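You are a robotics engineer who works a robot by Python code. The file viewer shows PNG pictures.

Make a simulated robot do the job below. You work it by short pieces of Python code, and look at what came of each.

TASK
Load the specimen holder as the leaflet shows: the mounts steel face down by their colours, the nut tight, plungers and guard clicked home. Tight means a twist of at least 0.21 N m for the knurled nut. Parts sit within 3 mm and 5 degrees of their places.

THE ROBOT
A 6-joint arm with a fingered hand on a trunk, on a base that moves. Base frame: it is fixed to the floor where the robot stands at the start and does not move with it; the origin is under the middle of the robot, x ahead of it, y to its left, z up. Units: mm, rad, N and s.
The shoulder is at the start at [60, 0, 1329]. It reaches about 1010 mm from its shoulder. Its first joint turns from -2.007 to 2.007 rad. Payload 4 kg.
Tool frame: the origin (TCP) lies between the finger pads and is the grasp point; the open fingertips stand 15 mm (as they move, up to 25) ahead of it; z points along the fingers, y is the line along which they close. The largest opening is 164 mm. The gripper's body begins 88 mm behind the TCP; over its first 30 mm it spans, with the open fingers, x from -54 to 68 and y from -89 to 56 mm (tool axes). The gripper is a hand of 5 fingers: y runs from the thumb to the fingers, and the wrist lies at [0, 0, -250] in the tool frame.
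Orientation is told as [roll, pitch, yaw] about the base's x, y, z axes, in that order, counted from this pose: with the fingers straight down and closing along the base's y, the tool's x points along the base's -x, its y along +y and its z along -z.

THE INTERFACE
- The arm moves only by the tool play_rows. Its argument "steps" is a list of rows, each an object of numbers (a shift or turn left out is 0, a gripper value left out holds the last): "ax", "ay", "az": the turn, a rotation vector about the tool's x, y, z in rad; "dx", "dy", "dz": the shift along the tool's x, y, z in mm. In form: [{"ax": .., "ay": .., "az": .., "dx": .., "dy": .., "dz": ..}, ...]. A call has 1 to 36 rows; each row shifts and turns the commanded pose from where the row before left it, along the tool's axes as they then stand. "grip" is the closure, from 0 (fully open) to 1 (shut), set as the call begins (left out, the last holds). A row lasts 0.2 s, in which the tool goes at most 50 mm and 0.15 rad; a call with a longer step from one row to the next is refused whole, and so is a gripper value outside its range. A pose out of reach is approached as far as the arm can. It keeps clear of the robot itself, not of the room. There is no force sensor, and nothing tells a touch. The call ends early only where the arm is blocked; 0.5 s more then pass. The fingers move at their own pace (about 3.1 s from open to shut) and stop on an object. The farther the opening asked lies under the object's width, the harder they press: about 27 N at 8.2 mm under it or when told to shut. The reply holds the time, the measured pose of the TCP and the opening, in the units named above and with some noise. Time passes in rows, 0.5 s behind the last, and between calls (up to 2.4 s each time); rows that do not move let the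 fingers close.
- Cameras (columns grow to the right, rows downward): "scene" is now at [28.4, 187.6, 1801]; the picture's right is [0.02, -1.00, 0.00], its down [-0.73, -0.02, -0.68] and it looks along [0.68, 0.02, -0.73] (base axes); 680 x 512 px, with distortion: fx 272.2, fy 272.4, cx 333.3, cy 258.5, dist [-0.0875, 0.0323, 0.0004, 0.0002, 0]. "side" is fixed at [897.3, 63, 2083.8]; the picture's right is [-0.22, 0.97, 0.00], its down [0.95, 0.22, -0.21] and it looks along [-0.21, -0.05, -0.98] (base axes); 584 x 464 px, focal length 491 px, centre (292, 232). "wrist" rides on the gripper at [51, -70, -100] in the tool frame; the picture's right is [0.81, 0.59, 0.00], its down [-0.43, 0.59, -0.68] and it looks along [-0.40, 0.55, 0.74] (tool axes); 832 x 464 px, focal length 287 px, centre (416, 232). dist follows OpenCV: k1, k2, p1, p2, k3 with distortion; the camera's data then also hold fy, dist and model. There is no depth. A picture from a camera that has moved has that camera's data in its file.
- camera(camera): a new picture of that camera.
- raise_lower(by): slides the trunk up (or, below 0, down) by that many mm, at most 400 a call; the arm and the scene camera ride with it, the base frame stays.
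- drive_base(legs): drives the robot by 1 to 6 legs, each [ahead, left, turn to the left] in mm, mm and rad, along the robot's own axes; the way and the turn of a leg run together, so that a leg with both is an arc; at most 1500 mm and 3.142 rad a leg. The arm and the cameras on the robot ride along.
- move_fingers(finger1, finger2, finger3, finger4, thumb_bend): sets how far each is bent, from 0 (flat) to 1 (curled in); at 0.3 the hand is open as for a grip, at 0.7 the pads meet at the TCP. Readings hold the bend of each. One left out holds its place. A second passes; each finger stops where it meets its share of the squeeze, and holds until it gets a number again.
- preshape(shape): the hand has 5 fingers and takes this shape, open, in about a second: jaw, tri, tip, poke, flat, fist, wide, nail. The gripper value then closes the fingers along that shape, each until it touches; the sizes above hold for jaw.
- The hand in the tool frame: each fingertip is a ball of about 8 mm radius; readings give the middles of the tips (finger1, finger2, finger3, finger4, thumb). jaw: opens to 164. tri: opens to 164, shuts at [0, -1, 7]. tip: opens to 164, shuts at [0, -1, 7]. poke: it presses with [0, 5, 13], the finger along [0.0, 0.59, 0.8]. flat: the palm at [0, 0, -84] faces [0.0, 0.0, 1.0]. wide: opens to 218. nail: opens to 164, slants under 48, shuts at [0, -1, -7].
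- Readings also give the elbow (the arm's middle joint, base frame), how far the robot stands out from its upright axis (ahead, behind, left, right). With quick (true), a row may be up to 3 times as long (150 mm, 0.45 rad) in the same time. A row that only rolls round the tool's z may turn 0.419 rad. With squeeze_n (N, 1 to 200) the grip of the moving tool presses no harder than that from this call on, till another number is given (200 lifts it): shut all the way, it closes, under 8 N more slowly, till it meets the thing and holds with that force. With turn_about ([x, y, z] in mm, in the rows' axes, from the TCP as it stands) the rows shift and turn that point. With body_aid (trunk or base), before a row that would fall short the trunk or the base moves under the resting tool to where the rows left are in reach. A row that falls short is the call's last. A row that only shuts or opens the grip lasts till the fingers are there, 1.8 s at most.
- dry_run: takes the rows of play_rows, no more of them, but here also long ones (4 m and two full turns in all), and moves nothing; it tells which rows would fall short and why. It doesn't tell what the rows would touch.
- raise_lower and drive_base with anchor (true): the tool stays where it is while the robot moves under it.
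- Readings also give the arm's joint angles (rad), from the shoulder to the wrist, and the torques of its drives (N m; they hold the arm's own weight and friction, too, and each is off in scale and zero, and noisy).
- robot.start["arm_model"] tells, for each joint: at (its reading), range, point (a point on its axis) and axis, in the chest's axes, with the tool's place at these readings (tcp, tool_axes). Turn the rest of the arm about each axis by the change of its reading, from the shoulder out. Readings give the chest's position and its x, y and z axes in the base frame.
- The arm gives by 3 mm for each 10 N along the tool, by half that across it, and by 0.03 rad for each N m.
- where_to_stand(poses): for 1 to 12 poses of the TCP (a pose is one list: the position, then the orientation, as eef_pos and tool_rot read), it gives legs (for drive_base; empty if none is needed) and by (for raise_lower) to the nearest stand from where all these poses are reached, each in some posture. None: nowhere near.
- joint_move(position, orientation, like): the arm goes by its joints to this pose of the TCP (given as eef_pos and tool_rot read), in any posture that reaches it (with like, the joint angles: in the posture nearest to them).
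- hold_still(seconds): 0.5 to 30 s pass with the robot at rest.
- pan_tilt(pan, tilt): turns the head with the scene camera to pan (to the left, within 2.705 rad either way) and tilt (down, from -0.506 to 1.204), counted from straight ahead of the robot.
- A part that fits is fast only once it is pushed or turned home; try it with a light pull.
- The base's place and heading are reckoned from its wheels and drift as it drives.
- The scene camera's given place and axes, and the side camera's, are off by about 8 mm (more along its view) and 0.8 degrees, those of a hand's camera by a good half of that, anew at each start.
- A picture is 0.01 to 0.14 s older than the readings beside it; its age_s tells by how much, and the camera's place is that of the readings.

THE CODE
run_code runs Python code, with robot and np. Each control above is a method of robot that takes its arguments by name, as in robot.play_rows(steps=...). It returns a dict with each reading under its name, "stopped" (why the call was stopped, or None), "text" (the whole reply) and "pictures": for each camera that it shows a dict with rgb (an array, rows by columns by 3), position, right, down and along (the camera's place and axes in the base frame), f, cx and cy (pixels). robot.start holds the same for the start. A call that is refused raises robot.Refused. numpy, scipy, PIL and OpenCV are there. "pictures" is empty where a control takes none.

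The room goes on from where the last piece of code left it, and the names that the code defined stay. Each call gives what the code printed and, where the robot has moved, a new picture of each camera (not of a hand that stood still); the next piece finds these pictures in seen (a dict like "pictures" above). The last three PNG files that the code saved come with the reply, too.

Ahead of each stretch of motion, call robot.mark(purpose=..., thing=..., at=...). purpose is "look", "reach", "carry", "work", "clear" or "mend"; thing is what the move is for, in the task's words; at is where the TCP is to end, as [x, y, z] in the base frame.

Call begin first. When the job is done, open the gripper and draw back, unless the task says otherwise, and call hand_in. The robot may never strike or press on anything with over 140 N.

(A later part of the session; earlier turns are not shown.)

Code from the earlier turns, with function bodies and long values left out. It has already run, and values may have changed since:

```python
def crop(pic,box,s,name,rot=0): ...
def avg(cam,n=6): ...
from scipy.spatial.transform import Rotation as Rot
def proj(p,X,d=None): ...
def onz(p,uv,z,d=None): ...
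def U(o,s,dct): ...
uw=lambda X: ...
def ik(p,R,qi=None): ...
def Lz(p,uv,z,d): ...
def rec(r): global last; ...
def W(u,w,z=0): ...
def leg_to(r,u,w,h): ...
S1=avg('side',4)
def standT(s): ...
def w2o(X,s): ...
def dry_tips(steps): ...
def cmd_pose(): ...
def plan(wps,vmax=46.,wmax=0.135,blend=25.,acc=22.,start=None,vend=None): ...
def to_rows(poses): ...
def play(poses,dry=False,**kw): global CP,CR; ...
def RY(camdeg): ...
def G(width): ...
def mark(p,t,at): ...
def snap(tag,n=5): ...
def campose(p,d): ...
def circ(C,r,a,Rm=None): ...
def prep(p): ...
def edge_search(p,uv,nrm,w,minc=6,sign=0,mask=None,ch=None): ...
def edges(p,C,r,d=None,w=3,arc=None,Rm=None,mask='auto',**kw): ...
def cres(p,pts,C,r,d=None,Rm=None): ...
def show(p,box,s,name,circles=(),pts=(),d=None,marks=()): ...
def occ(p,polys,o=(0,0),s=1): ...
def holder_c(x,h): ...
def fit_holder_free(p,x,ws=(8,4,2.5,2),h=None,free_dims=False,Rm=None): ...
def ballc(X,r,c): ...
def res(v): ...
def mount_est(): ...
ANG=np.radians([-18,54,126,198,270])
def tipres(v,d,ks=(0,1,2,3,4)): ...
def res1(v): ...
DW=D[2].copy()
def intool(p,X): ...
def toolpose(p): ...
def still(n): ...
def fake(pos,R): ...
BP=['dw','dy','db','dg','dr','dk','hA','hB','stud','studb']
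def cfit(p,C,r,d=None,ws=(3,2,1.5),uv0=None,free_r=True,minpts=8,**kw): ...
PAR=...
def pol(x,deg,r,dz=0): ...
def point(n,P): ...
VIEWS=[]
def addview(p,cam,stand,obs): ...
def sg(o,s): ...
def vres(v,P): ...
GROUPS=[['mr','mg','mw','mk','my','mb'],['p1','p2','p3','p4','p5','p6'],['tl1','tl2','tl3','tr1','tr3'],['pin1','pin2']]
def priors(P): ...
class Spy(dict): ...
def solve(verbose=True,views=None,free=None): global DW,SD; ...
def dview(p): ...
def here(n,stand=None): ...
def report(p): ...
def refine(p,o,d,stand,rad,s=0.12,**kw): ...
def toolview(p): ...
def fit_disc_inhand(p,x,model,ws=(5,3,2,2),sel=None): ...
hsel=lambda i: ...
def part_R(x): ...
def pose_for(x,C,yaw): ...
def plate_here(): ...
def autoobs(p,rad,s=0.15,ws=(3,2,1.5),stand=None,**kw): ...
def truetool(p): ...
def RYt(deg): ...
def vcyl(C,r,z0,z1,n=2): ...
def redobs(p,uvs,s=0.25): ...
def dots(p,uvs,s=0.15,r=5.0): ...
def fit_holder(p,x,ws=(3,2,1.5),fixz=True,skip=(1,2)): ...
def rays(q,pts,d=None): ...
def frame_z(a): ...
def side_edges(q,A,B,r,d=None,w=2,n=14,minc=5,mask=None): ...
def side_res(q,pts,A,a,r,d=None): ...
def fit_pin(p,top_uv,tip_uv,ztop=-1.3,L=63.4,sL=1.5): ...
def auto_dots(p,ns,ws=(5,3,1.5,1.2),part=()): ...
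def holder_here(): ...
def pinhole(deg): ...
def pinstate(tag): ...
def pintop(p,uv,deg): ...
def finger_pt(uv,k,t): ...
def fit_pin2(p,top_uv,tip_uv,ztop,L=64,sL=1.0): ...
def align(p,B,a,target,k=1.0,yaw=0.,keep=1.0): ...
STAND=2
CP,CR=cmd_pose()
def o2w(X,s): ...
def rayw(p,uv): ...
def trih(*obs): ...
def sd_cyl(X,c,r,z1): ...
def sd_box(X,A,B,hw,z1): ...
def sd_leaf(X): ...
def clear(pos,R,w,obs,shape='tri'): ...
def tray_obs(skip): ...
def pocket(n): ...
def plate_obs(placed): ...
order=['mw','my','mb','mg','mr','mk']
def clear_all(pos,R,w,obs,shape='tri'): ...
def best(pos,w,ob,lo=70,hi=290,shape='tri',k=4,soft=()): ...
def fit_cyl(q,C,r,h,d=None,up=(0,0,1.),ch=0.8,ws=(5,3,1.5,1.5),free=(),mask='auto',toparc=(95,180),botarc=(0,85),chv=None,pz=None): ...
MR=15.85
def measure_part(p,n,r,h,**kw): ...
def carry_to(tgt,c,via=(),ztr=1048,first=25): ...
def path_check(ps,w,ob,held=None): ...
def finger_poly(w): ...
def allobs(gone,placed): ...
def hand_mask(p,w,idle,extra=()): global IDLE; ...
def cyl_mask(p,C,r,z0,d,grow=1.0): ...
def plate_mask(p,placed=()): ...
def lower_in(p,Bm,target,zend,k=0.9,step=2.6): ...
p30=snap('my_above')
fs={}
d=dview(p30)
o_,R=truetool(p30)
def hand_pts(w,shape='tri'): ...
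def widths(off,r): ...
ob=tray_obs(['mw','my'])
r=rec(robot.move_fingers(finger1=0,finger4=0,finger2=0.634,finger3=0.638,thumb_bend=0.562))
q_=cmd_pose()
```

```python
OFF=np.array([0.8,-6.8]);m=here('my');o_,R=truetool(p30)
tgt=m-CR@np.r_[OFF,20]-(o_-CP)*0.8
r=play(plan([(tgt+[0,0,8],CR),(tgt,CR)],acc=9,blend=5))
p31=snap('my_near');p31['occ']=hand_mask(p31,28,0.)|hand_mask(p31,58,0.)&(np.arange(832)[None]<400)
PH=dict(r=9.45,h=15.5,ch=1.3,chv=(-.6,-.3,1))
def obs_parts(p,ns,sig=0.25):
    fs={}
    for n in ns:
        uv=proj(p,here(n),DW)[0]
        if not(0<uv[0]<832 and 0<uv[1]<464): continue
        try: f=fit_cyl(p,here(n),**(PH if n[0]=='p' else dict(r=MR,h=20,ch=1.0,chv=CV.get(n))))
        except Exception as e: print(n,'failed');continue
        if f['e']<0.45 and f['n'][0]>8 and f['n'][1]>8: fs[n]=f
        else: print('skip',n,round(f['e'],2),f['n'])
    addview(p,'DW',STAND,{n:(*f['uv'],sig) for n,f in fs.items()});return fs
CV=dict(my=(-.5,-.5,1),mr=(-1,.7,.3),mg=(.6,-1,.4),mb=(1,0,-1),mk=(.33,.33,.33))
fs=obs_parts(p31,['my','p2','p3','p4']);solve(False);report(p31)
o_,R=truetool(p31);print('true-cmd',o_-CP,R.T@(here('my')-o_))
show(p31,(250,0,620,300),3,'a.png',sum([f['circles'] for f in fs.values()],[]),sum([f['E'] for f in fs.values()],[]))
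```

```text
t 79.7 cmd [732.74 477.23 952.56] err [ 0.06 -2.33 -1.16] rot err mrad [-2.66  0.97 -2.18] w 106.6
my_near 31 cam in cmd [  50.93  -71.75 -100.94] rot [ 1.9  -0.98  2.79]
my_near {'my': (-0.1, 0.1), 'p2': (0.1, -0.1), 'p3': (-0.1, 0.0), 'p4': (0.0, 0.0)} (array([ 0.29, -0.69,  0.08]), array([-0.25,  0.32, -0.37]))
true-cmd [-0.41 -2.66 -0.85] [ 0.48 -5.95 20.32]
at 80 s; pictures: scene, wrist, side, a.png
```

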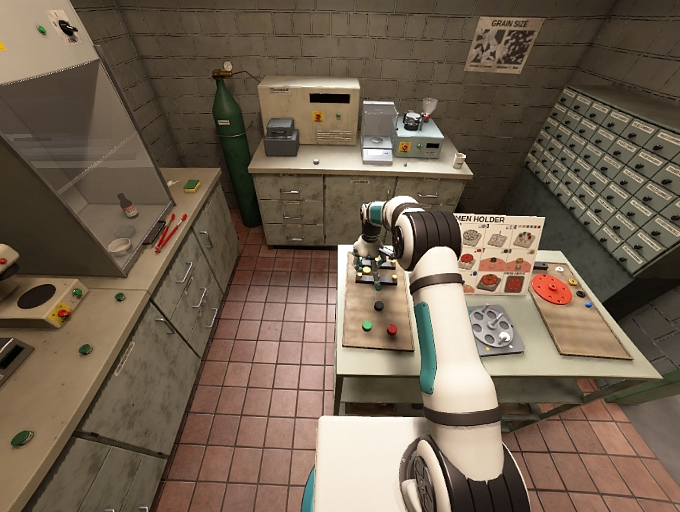

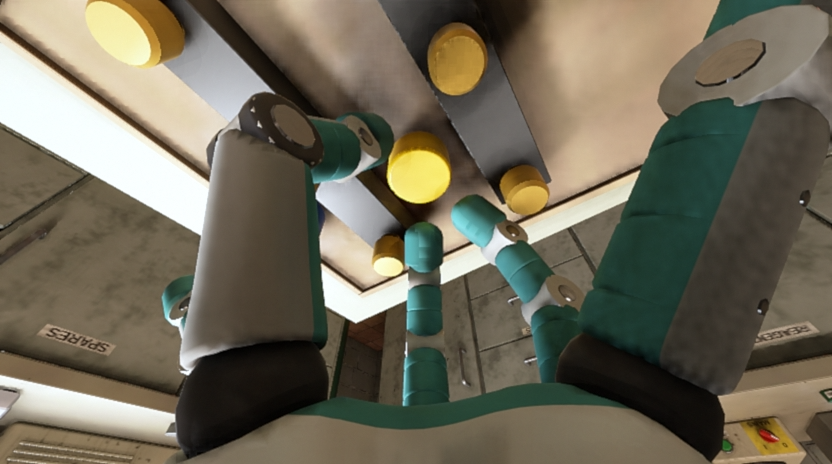

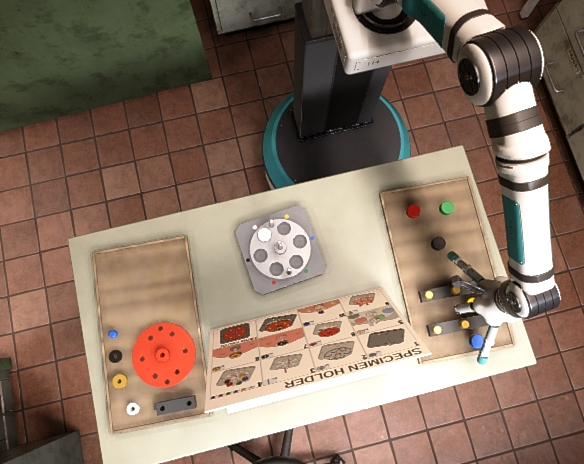

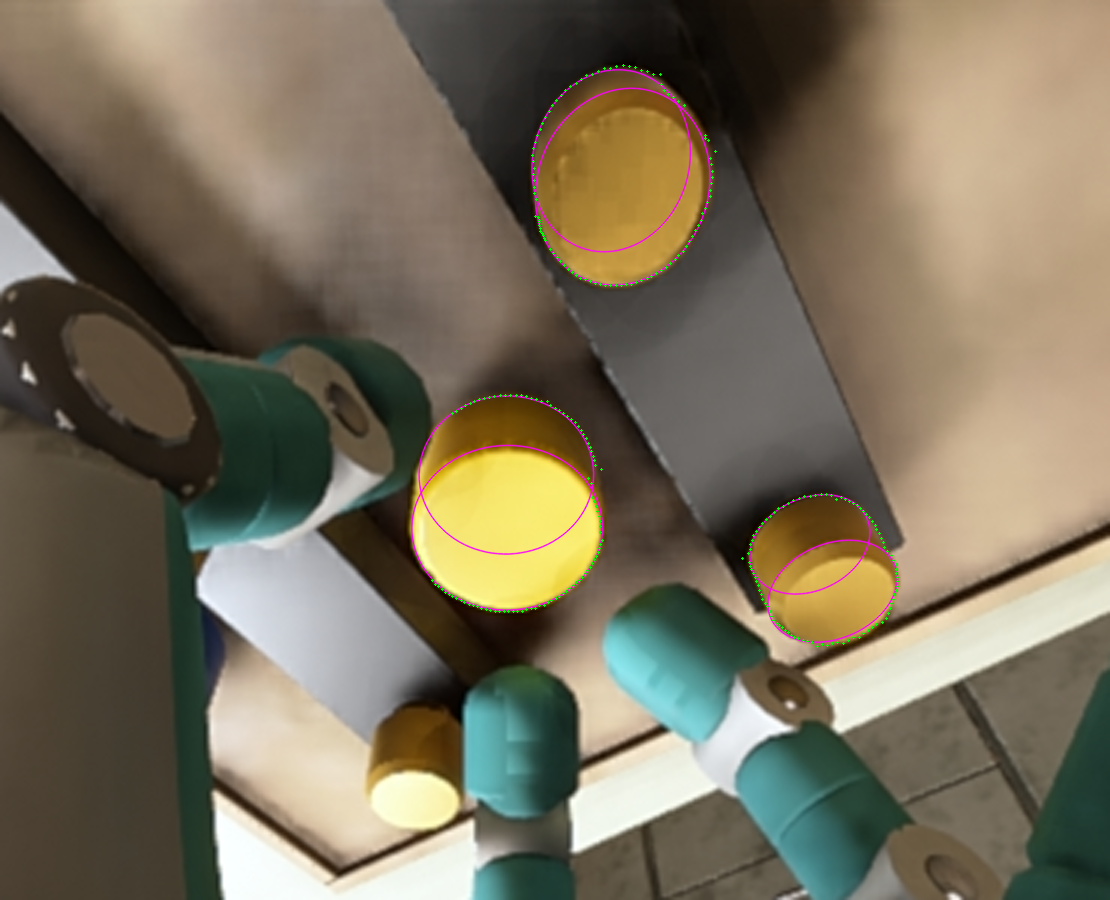

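```python
tgt=here('my')-CR@np.r_[OFF,6.8]-(o_-CP)*0.9
r=play(plan([(tgt+[0,0,9],CR),(tgt,CR)],acc=6,blend=3));print(r['joint torques'],r['fingertips'])
p32=snap('my_at',3)
r=rec(robot.move_fingers(finger2=0.70,finger3=0.70,thumb_bend=0.645));print(r['fingertips'],r['bend'],r['grip_width'],r['joint torques'])
p33=snap('my_gripped');q=toolview(p33)
f=fit_cyl(q,np.r_[OFF,6.8],MR,20,up=(0,0,-1),ch=1.0,free=('z',),pz=(6.8,1.0),ws=(4,2,1.5),chv=CV['my']);print(f['C'],f['e'],f['n'])
show(q,(330,110,580,330),5,'a.png',f['circles'],f['E'])
crop(p32,(330,110,580,330),4,'b.png')
```

```text
t 80.7 cmd [732.62 477.81 938.97] err [-0.32 -1.21  0.43] rot err mrad [-2.66  0.97 -2.18] w 106.6
[1.31, -26.68, 1.29, -9.95, -0.05, 0.05, 0.07] [[118.7, -37.6, -18.4], [12.4, 18.3, 6.3], [-13.1, 17.9, 7.0], [-117.8, -37.7, -16.4], [-0.2, -37.1, 7.4]]
my_at 32 cam in cmd [  51.2   -71.16 -101.53] rot [ 1.17 -2.27  2.02]
[[118.7, -37.6, -18.4], [13.0, 18.8, 11.7], [-10.9, 16.3, 10.9], [-117.8, -37.7, -16.4], [0.1, -20.6, 7.0]] [0.0, 0.61, 0.62, 0.0, 0.64] 108.1 [0.96, -24.39, 1.02, -8.81, 0.11, 0.12, 0.04]
my_gripped 33 cam in cmd [  50.11  -71.67 -103.53] rot [ 0.83 -3.3   2.88]
[ 1.57 -5.69  4.3 ] 0.9478901648008065 [26, 23, 15]
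at 82 s; pictures: scene, wrist, side, a.png, b.png
```

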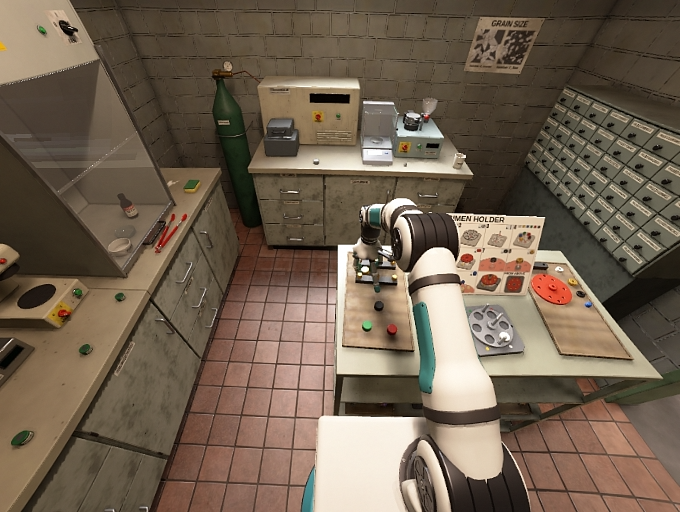

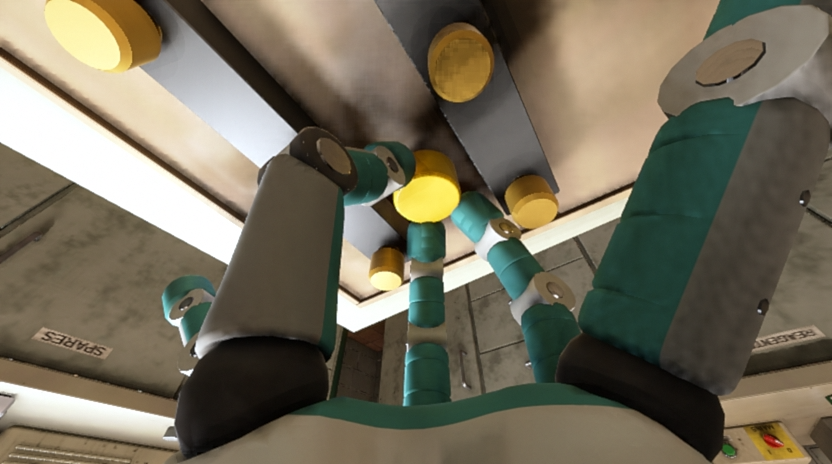

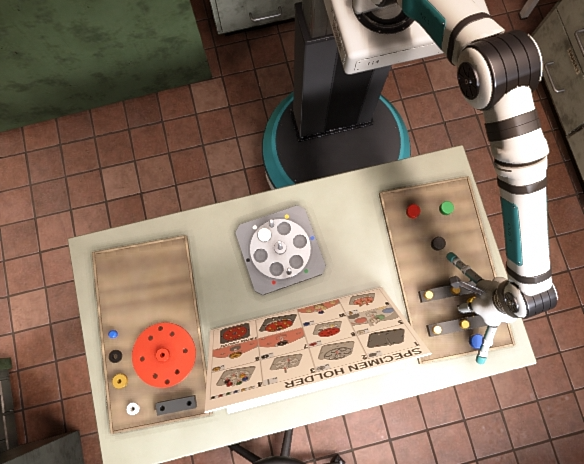

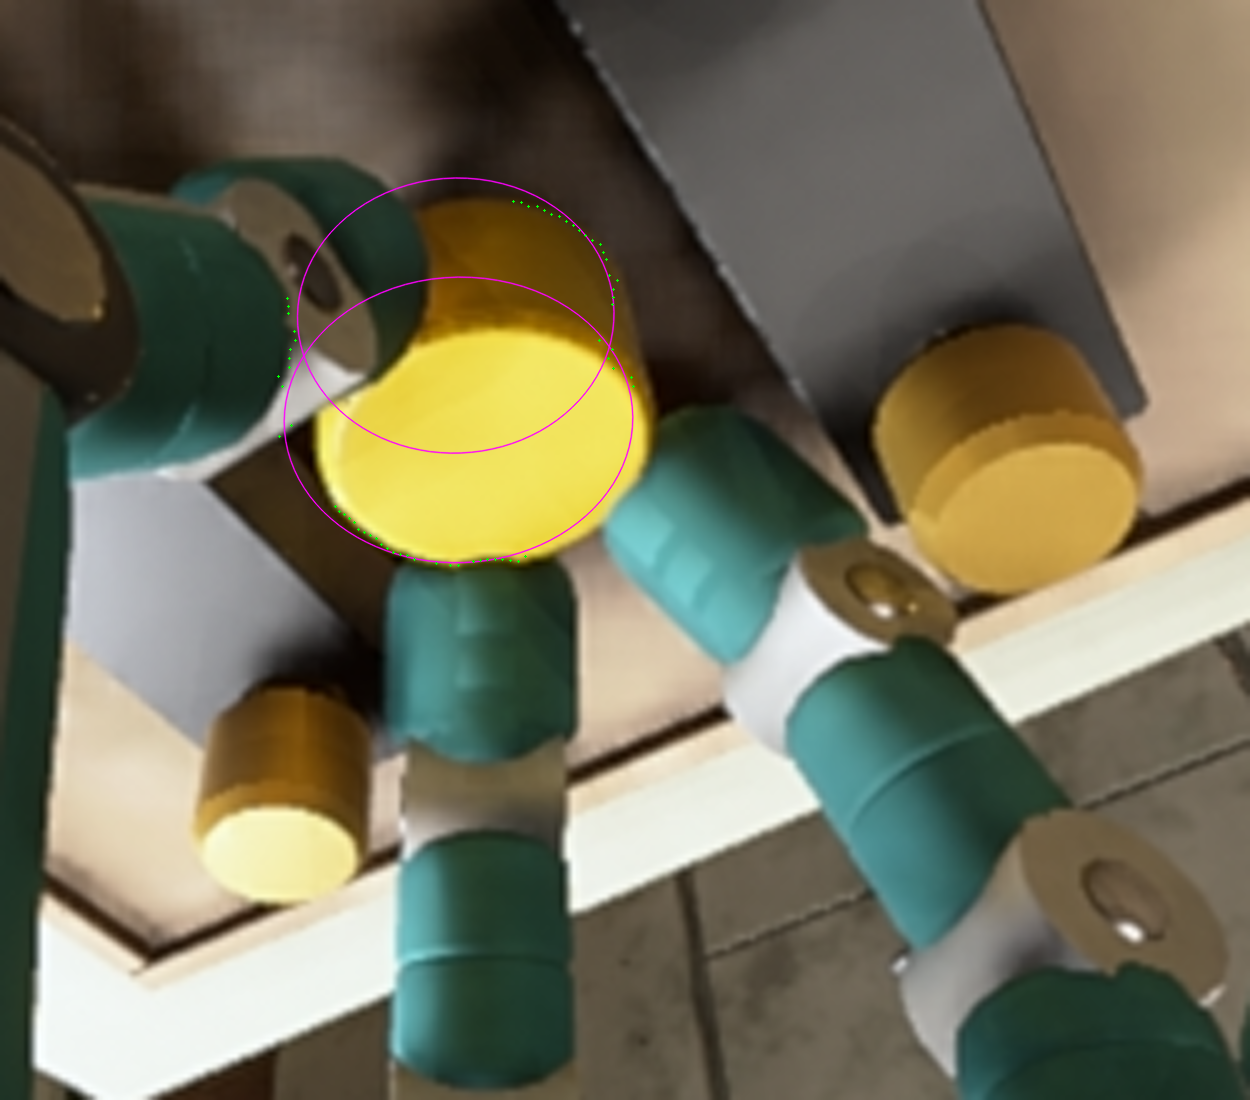

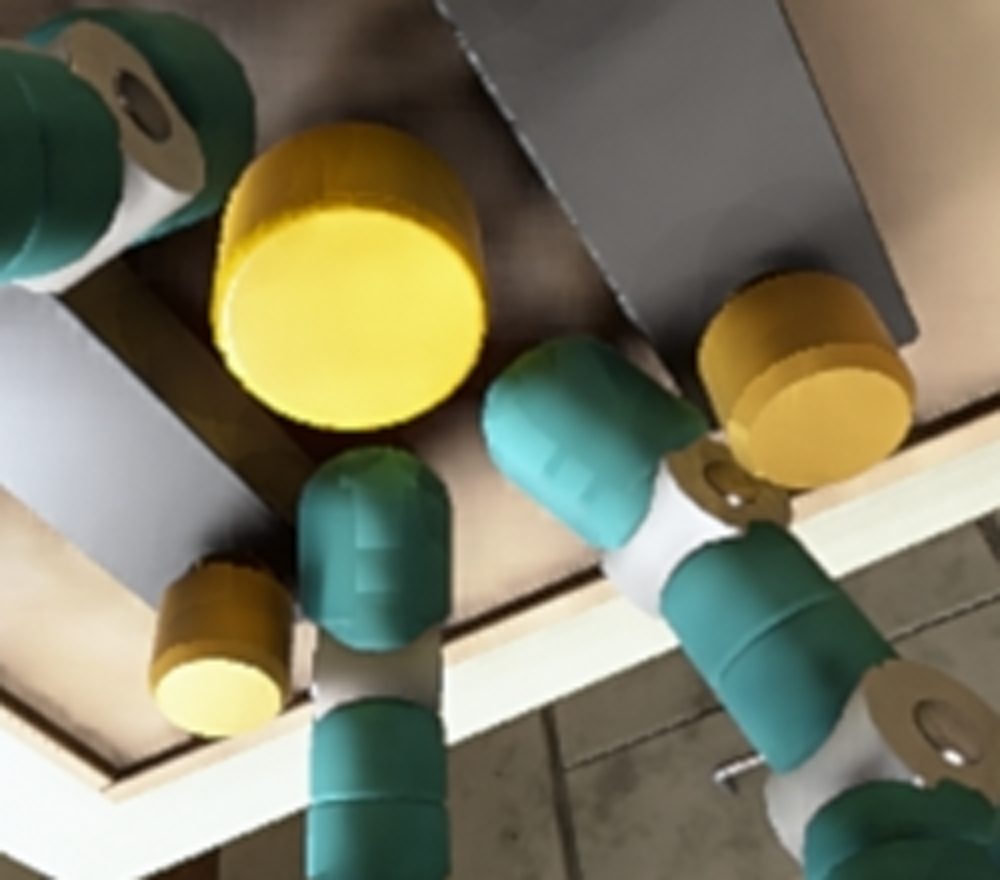

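```python
q['occ']=hand_mask(p33,28,0.)
f=fit_cyl(q,np.array([0.5,-1.5,8.5]),MR,20,up=(0,0,-1),ch=1.0,free=('z','tilt'),pz=(8.5,2.0),ws=(4,2,1.5,1.5),chv=CV['my']);print(f['C'],np.degrees(f['a'][:2]),f['e'],f['n'])
show(q,(380,135,480,240),10,'a.png',f['circles'],f['E'])
p33['occ']=q['occ'];fs=obs_parts(p33,['p2','p3','p4']);solve(False);o_,R=truetool(p33);print('true-cmd',o_-CP,'top',uw(o_+R@f['C']),uw(here('my')))
```

```text
[ 0.83 -0.28  7.49] [-2.05  5.88] 0.1546394313076174 [20, 31, 12]
true-cmd [-0.01 -1.86  2.08] top [867.79  93.28 933.56] [867.33  86.43 931.45]
at 82 s; pictures: a.png
```

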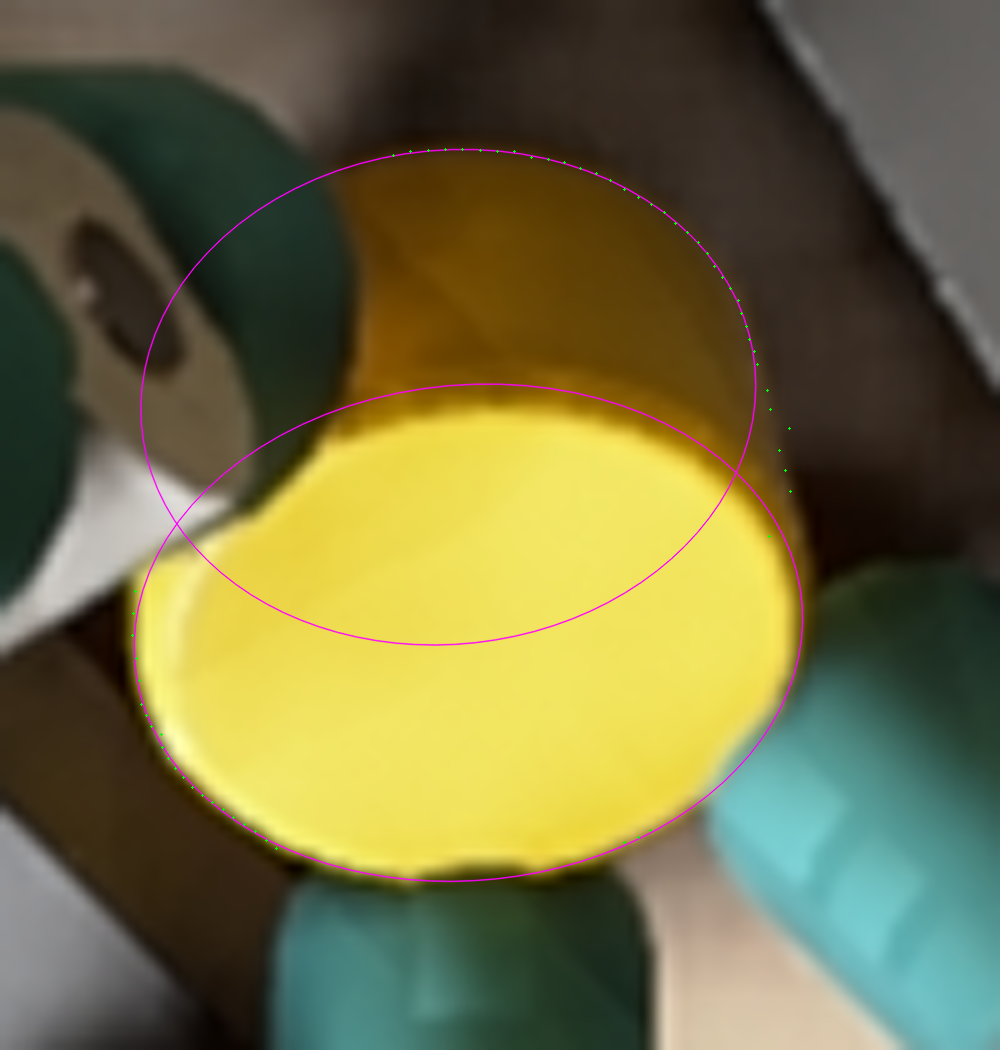

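```python
def upright(c,a):
    "tool orientation with camera bearing c in which the tool vector a points straight up"
    R=RY(c);v=R@a;ax=np.cross(v,[0,0,1.]);n=np.linalg.norm(ax)
    return (Rot.from_rotvec(ax/n*np.arcsin(n)).as_matrix() if n>1e-9 else np.eye(3))@R
def best_put(n,f,placed,w=36,cs=np.arange(70,290,2.),k=3,top=13.5):
    ob=plate_obs(placed);v=[];ds=[]
    for c in cs:
        Rr_=upright(c,f['a']);d=clear_all(pocket(n)+[0,0,top]-Rr_@f['C'],Rr_,w,ob);ds.append(d);v.append(min(x+(3 if m in order+['hub'] else 0) for m,x in d.items()))
    v=np.array(v);pk=sorted([i for i in range(len(cs)) if v[i]>=v[max(0,i-5):i+6].max()],key=lambda i:-v[i])[:k]
    for i in pk: print('   c',cs[i],sorted(ds[i].items(),key=lambda t:t[1])[:4])
best_put('my',f,['mw'])
FY=f
```

```text
c 126.0 [('mw', 4.6), ('hub', 4.7), ('stud', 11.5), ('hA', 17.3)]
   c 268.0 [('hub', 2.9), ('mw', 3.0), ('stud', 11.4), ('hA', 16.9)]
   c 174.0 [('stud', -1.0), ('hub', -0.4), ('hA', -0.3), ('mw', 19.6)]
at 82 s; pictures: none, as the robot has not moved
```

```python
def carry_R(tgt,Rf,via=(),ztr=1050,first=25,vfirst=14):
    up=plan([(CP+[0,0,first],CR)],vmax=vfirst,acc=7,vend=40)
    wps=[(np.r_[CP[:2],min(ztr,CP[2]+first+45)],CR,30)]+list(via)+[(np.r_[tgt[:2],ztr+6],Rf,22),(tgt,Rf)]
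    return up+plan(wps,start=up[-1],acc=22,vend=11)
Rf=upright(126,FY['a']);tgt=pocket('my')+[0,0,20+5]-Rf@FY['C']
ps=carry_R(tgt,Rf,via=[(W(640,30,1040),RY(175),110)],first=36)
path_check(ps,30,allobs(['mw','my'],['mw']),held=(16,29))
mark('carry','yellow mount',pocket('my')+[0,0,21])
r=play(ps);print(r['fingertips'],r['bend'])
p34=snap('my_hover')
show(p34,(260,20,620,320),4,'a.png',[(pocket('my'),17.1)],marks=[here(n) for n in BP])
```

```text
25 rows; least clearances [('rack2', (2.0, 1)), ('p6', (2.6, 1)), ('p3', (3.4, 1)), ('rack1', (4.7, 1)), ('hA', (8.5, 23)), ('hub', (9.9, 25))]
t 87.8 cmd [651.87  -3.62 962.57] err [0.43 1.22 1.13] rot err mrad [1.24 4.04 3.58] w 108.2
[[118.7, -37.6, -18.4], [12.6, 10.0, 10.7], [-11.5, 7.1, 8.5], [-117.8, -37.7, -16.4], [0.1, -20.6, 7.0]] [0.0, 0.64, 0.66, 0.0, 0.64]
my_hover 34 cam in cmd [  50.4   -68.09 -102.53] rot [ 3.5  -1.86 -2.76]
at 88 s; pictures: scene, wrist, side, a.png
```

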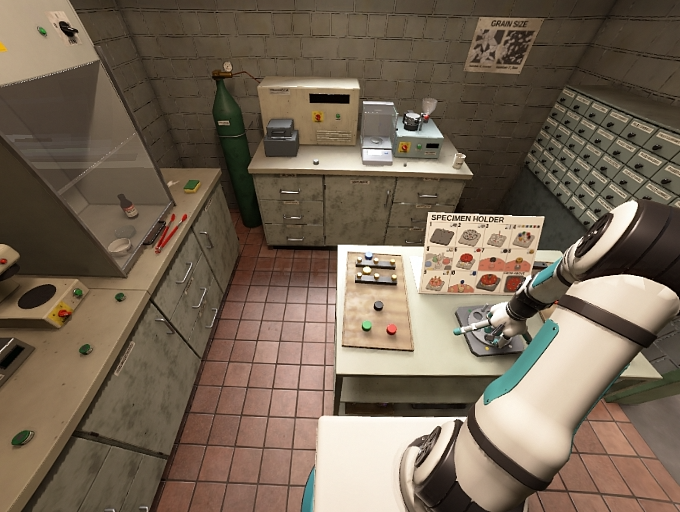

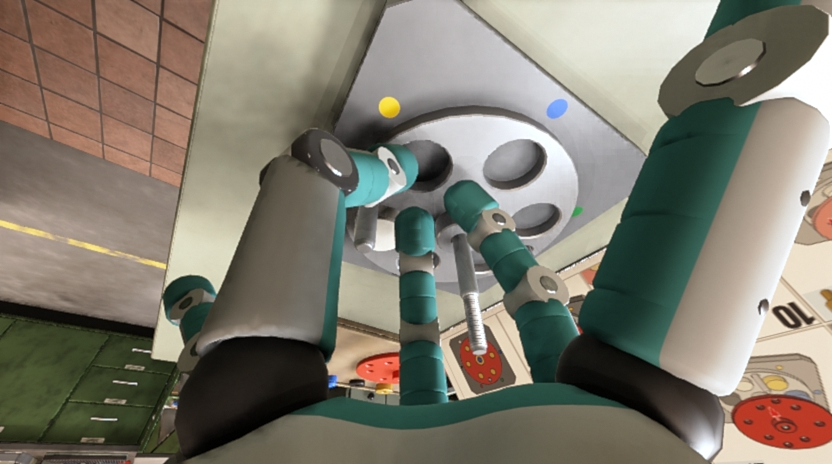

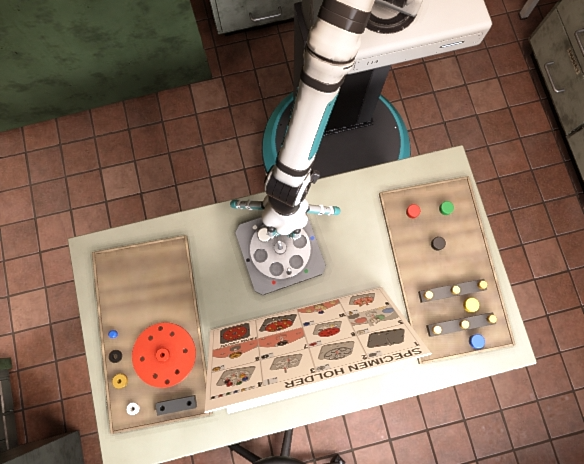

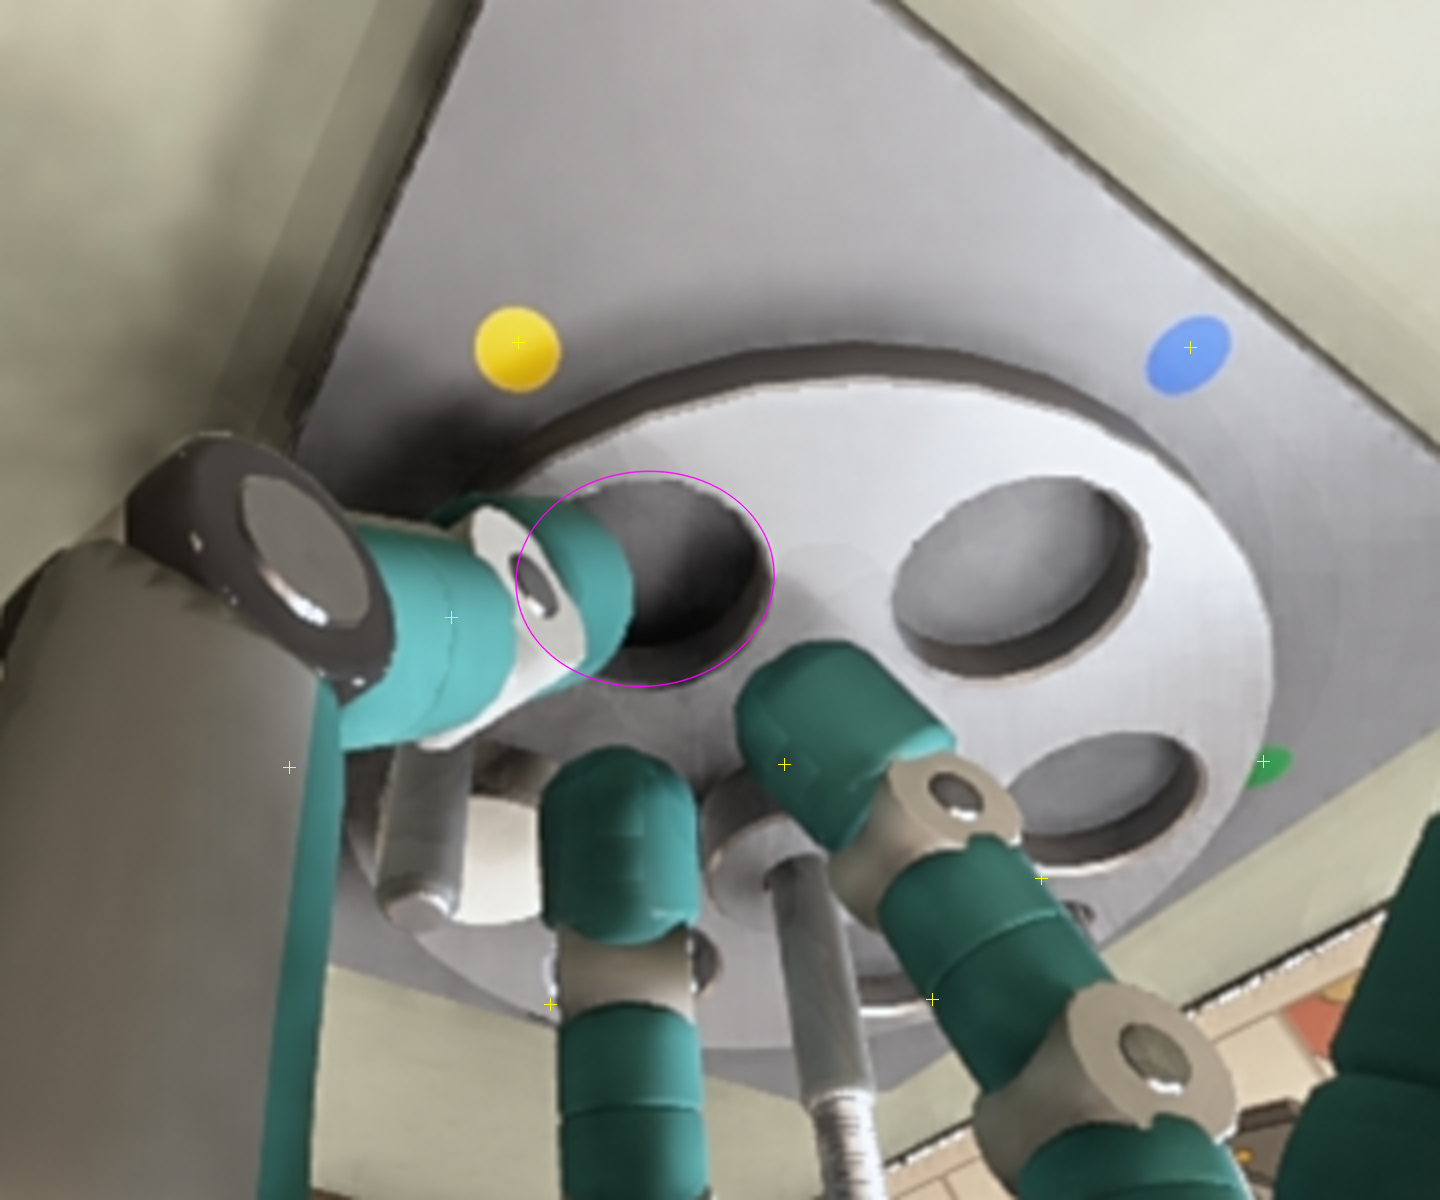

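```python
S2=avg('side',8)
crop(S2,(410,270,510,360),10,'a.png')
def side_fit(S,n,r,h,chv,ch=1.0):
    p=dict(S);C=o2w(here(n),PAR['s%d'%STAND])[0]
    f=fit_cyl(p,C,r,h,d=PAR['DS'],ch=ch,ws=(3,2,1.2,1.2),chv=chv,mask=None);return w2o(f['C'],PAR['s%d'%STAND])[0],f
for n in ('my','mb','p3','p6','p2','p5'):
    kw=dict(r=MR,h=20,chv=CV[n]) if n[0]=='m' else dict(r=9.45,h=15.5,chv=(-.6,-.3,1))
    a,fa=side_fit(S1,n,**kw);b,fb=side_fit(S2,n,**kw);print(n,uw(a),uw(b),'moved',uw(b-a),'model',uw(here(n)))
o=auto_dots(p34,['dy','db','dg'],part=('dg',));o.update(dots(p34,dict(stud=(479.5,350))));addview(p34,'DW',2,o);solve(False);report(p34)
crop(p34,(640,180,832,464),4,'b.png',2)
```

```text
my [869.19  88.72 931.45] [869.17  85.85 931.45] moved [-0.02 -2.87  0.  ] model [867.33  86.43 931.45]
mb [951.47  72.13 931.4 ] [951.43  72.15 931.4 ] moved [-0.05  0.01  0.  ] model [949.37  68.55 931.4 ]
p3 [829.16 118.4  949.4 ] [828.87 118.53 949.4 ] moved [-0.3   0.14  0.  ] model [828.67 116.13 949.4 ]
p6 [909.88 113.83 949.37] [910.07 113.83 949.37] moved [ 0.18 -0.    0.  ] model [908.25 110.32 949.37]
p2 [826.41  53.45 949.46] [826.32  53.31 949.46] moved [-0.09 -0.14  0.  ] model [824.38  51.46 949.46]
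p5 [904.72  47.3  949.35] [904.64  47.5  949.35] moved [-0.09  0.2   0.  ] model [903.98  46.04 949.35]
my_hover {'dy': (0.0, -0.0), 'db': (-0.1, 0.1), 'dg': (0.4, -0.1), 'stud': (1.6, 3.6)} (array([ 0.09, -0.58, -0.12]), array([-0.23,  0.33, -1.46]))
at 88 s; pictures: a.png, b.png
```

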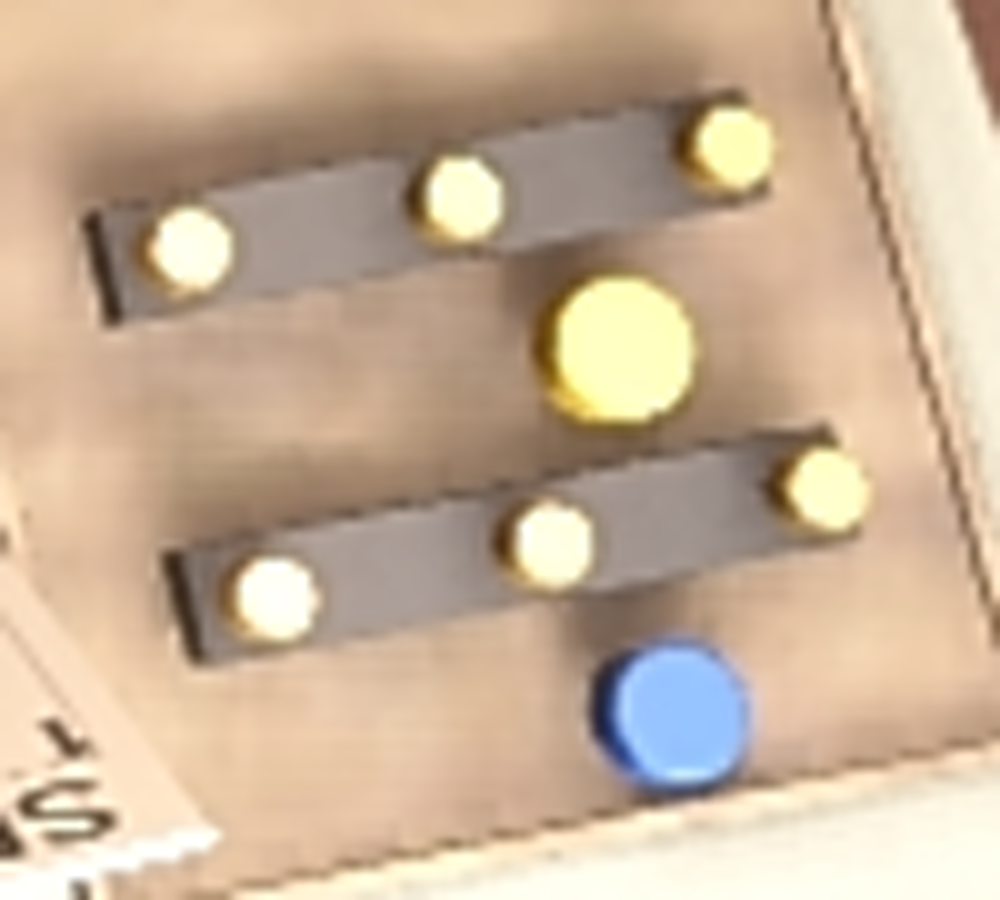

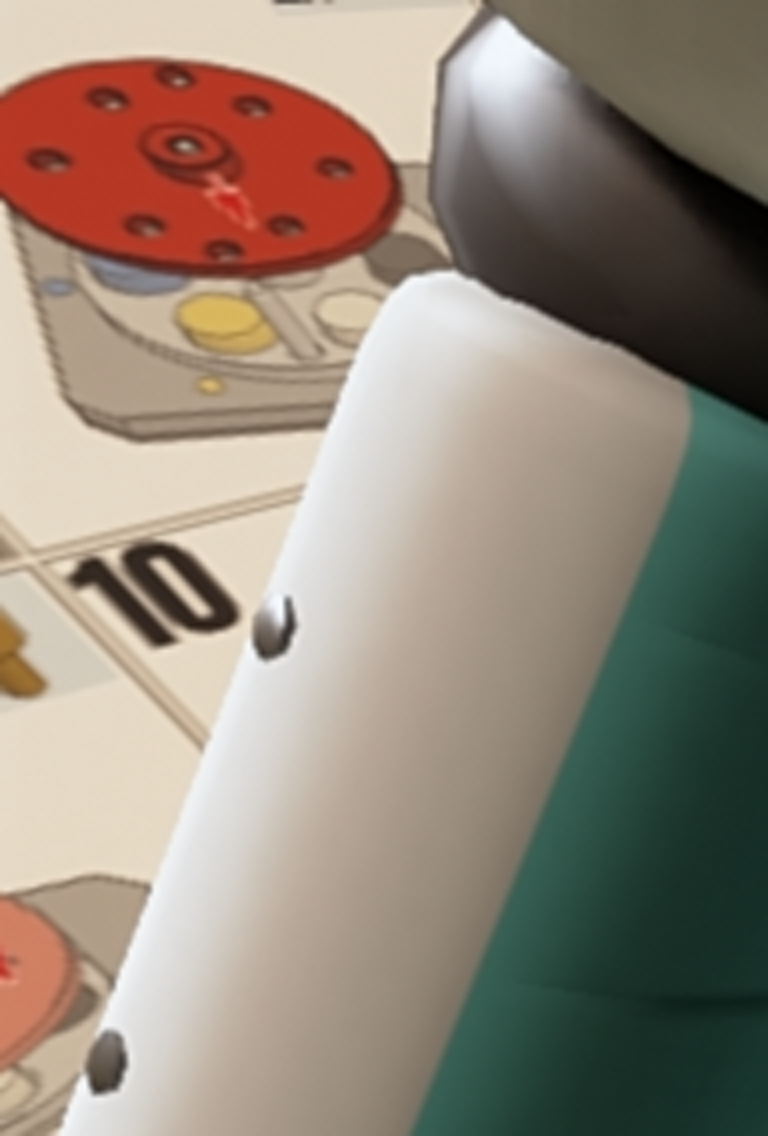

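```python
p34['view']['obs'].pop('stud')
def moved(n,delta):
    "the part has moved: keep its old sightings under another name"
    k=n+'_old%d'%len(PAR);PAR[k]=PAR[n].copy()
    for v in VIEWS:
        if n in v['obs']: v['obs'][k]=v['obs'].pop(n)
    for g in GROUPS:
        if n in g: g.append(k)
    PAR[n]=PAR[n]+delta
moved('my',W(0,-2.9,0));MYNEW=PAR['my'].copy()
for IDLE in (0.,0.16,0.3):
  for oy in (0,-1,-2):
    bestv=None
    for c in np.arange(224,240,1.):
        for ox in np.arange(-2,2.1,1):
            off=np.array([ox,oy*1.]);Rr_=RY(c);pos=here('my')-Rr_@np.r_[off,5.5]
            d1=clear_all(pos,Rr_,38 if IDLE==0 else 32,ob);v=min(d1.values())
            if bestv is None or v>bestv[0]: bestv=(v,c,ox,sorted(d1.items(),key=lambda t:t[1])[:5])
    print(IDLE,oy,bestv)
IDLE=0.
```

```text
0.0 0 (-3.2, np.float64(234.0), np.float64(2.0), [('p3', -3.2), ('p6', -3.1), ('rack2', -1.4), ('rack1', 1.4), ('p5', 15.7)])
0.0 -1 (-2.9, np.float64(234.0), np.float64(2.0), [('p3', -2.9), ('p6', -2.5), ('rack2', -1.3), ('rack1', 1.4), ('p5', 15.7)])
0.0 -2 (-2.5, np.float64(229.0), np.float64(-2.0), [('p6', -2.5), ('p3', -2.1), ('rack1', -0.1), ('rack2', 0.2), ('mb', 16.6)])
0.16 0 (-2.4, np.float64(235.0), np.float64(2.0), [('p3', -2.4), ('p6', -2.0), ('rack2', 0.5), ('mb', 0.9), ('rack1', 2.8)])
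0.16 -1 (-2.1, np.float64(233.0), np.float64(1.0), [('p6', -2.1), ('p3', -2.0), ('rack2', 0.7), ('mb', 1.0), ('rack1', 2.6)])
0.16 -2 (-1.8, np.float64(233.0), np.float64(1.0), [('p3', -1.8), ('p6', -1.7), ('mb', 0.4), ('rack2', 0.8), ('rack1', 2.5)])
0.3 0 (-3.1, np.float64(228.0), np.float64(-2.0), [('mb', -3.1), ('p6', -3.1), ('p3', -1.7), ('rack2', 1.5), ('rack1', 1.8)])
0.3 -1 (-3.5, np.float64(227.0), np.float64(-2.0), [('p6', -3.5), ('mb', -2.7), ('p3', -0.7), ('rack2', 1.1), ('rack1', 2.3)])
0.3 -2 (-3.7, np.float64(227.0), np.float64(-2.0), [('mb', -3.7), ('p6', -3.3), ('p3', -0.3), ('rack2', 1.1), ('rack1', 2.3)])
at 88 s; pictures: none, as the robot has not moved
```

```python
OFF=np.array([1.0,-0.7]);m=here('my');Rf=RY(233)
tgt=m-Rf@np.r_[OFF,22]+[0.4,1.8,0.8]
ps=plan([(np.r_[CP[:2],1058],CR,22),(W(640,40,1045),RY(195),110),(tgt+[0,0,50],Rf,25),(tgt,Rf)],acc=22,vend=9)
path_check(ps,39,allobs(['mw','my'],['mw']))
mark('mend','yellow mount',m+[0,0,6.5])
r=play(ps,grip=G(39));print(r['fingertips'],r['bend'])
p35=snap('my_near2');p35['occ']=hand_mask(p35,39,0.)
fs=obs_parts(p35,['my','p2','p3','p4']);solve(False);report(p35)
o_,R=truetool(p35);print('true-cmd',o_-CP,R.T@(here('my')-o_),uw(here('my')))
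show(p35,(250,0,620,300),3,'a.png',sum([f['circles'] for f in fs.values()],[]),sum([f['E'] for f in fs.values()],[]))
```

```text
21 rows; least clearances [('p6', (-0.3, 21)), ('p3', (2.2, 21)), ('rack2', (8.3, 21)), ('rack1', (10.4, 21)), ('hub', (10.5, 1)), ('stud', (11.2, 1))]
t 92.9 cmd [737.01 469.17 954.76] err [ 0.29 -0.17  0.04] rot err mrad [-1.36 -1.77 -1.63] w 37.5
[[113.7, -36.6, -11.3], [16.2, 21.1, 7.2], [-16.1, 21.9, 7.3], [-113.6, -37.2, -10.9], [-0.2, -27.7, 7.1]] [0.0, 0.61, 0.61, 0.0, 0.61]
my_near2 35 cam in cmd [  50.99  -72.13 -100.54] rot [ 1.63 -3.8   1.87]
my_near2 {'my': (0.0, -0.0), 'p2': (0.0, 0.1), 'p3': (0.0, -0.1), 'p4': (-0.0, -0.0)} (array([0.39, 0.82, 0.6 ]), array([ 0.18, -0.32, -0.33]))
true-cmd [ 0.16 -1.48 -0.49] [ 1.77 -0.73 22.35] [867.22  83.34 931.92]
at 93 s; pictures: scene, wrist, side, a.png
```

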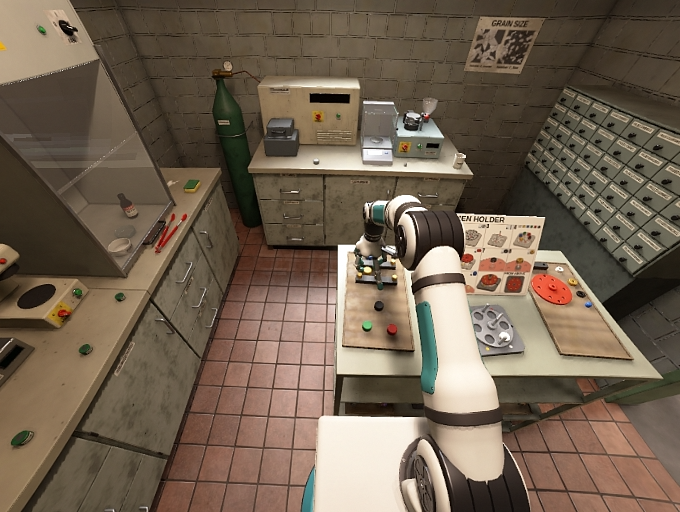

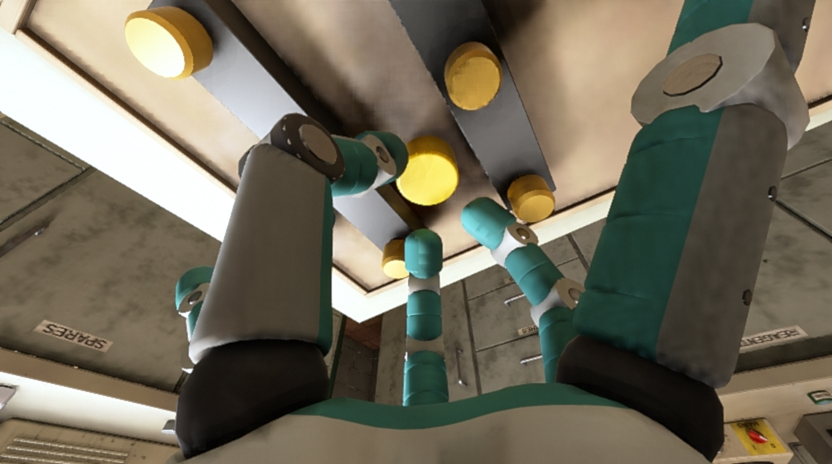

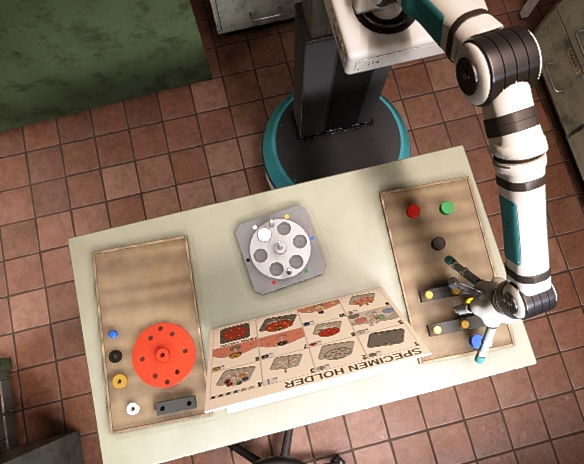

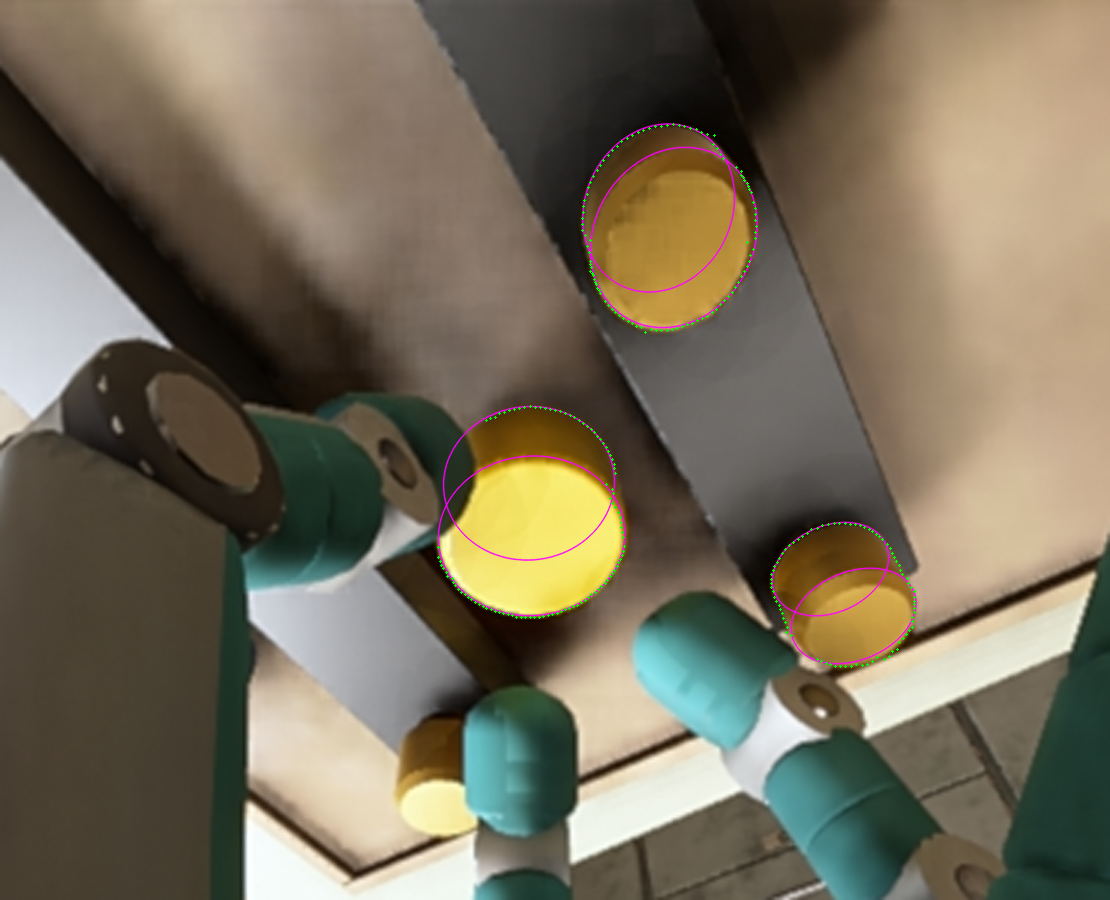

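```python
tgt=here('my')-CR@np.r_[OFF,6.0]-(o_-CP)*0.9
r=play(plan([(tgt+[0,0,11],CR),(tgt,CR)],acc=6,blend=3));print(r['joint torques'],r['fingertips'])
p36=snap('my_at2',3);crop(p36,(330,110,580,330),4,'b.png')
if abs(r['eef_pos'][2]-CP[2])<3:
    r=play(still(1),grip=G(22));print(r['fingertips'],r['bend'],r['joint torques'])
    p37=snap('my_gripped2',3)
    r=play(plan([(CP+[0,0,42],CR)],vmax=14,acc=6));print(r['fingertips'],r['bend'])
    p38=snap('my_lifted');q=toolview(p38);q['occ']=hand_mask(p38,28,0.25)
    f=fit_cyl(q,np.array([0,0,6.5]),MR,20,up=(0,0,-1),ch=1.0,free=('z','tilt'),pz=(6.5,1.5),ws=(4,2,1.5,1.5),chv=CV['my']);print(f['C'],np.degrees(f['a'][:2]),f['e'],f['n'])
    show(q,(380,135,480,240),8,'a.png',f['circles'],f['E'])
```

```text
t 94.2 cmd [736.42 468.62 938.36] err [ 1.68 -0.32 -1.26] rot err mrad [ 0.44 -0.9   0.37] w 38.2
[1.86, -27.39, 0.67, -9.49, -0.27, -0.27, 0.13] [[113.7, -36.6, -11.3], [16.2, 21.1, 7.2], [-15.1, 21.9, 5.8], [-113.6, -37.2, -10.9], [-0.2, -27.7, 7.1]]
my_at2 36 cam in cmd [  49.95  -72.25 -100.84] rot [ 0.76 -3.8   0.92]
t 95.7 cmd [736.42 468.62 938.36] err [ 2.08 -0.52 -1.56] rot err mrad [-1.36 -1.77 -1.63] w 27.6
[[101.9, -32.6, -2.0], [12.9, 18.9, 6.9], [-11.7, 16.9, 5.0], [-102.1, -33.2, -2.1], [0.5, -19.3, 6.4]] [0.15, 0.62, 0.65, 0.16, 0.64] [1.21, -27.1, 0.46, -9.83, 0.06, 0.1, 0.0]
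my_gripped2 37 cam in cmd [  49.59  -72.43 -100.74] rot [ 1.53 -3.48  2.1 ]
t 97.2 cmd [736.42 468.62 980.36] err [ 0.38  0.28 -0.16] rot err mrad [-0.49 -3.57 -1.63] w 28.0
[[89.0, -29.0, 5.6], [12.9, 18.9, 6.9], [-11.7, 16.9, 5.0], [-87.4, -28.7, 5.1], [0.5, -19.3, 6.4]] [0.27, 0.63, 0.65, 0.28, 0.64]
my_lifted 38 cam in cmd [  50.02  -70.33 -101.34] rot [ 1.54 -2.69  1.6 ]
[1.27 1.82 6.02] [0.13 0.3 ] 0.14033713157910374 [15, 31, 12]
at 97 s; pictures: scene, wrist, side, b.png, a.png
```

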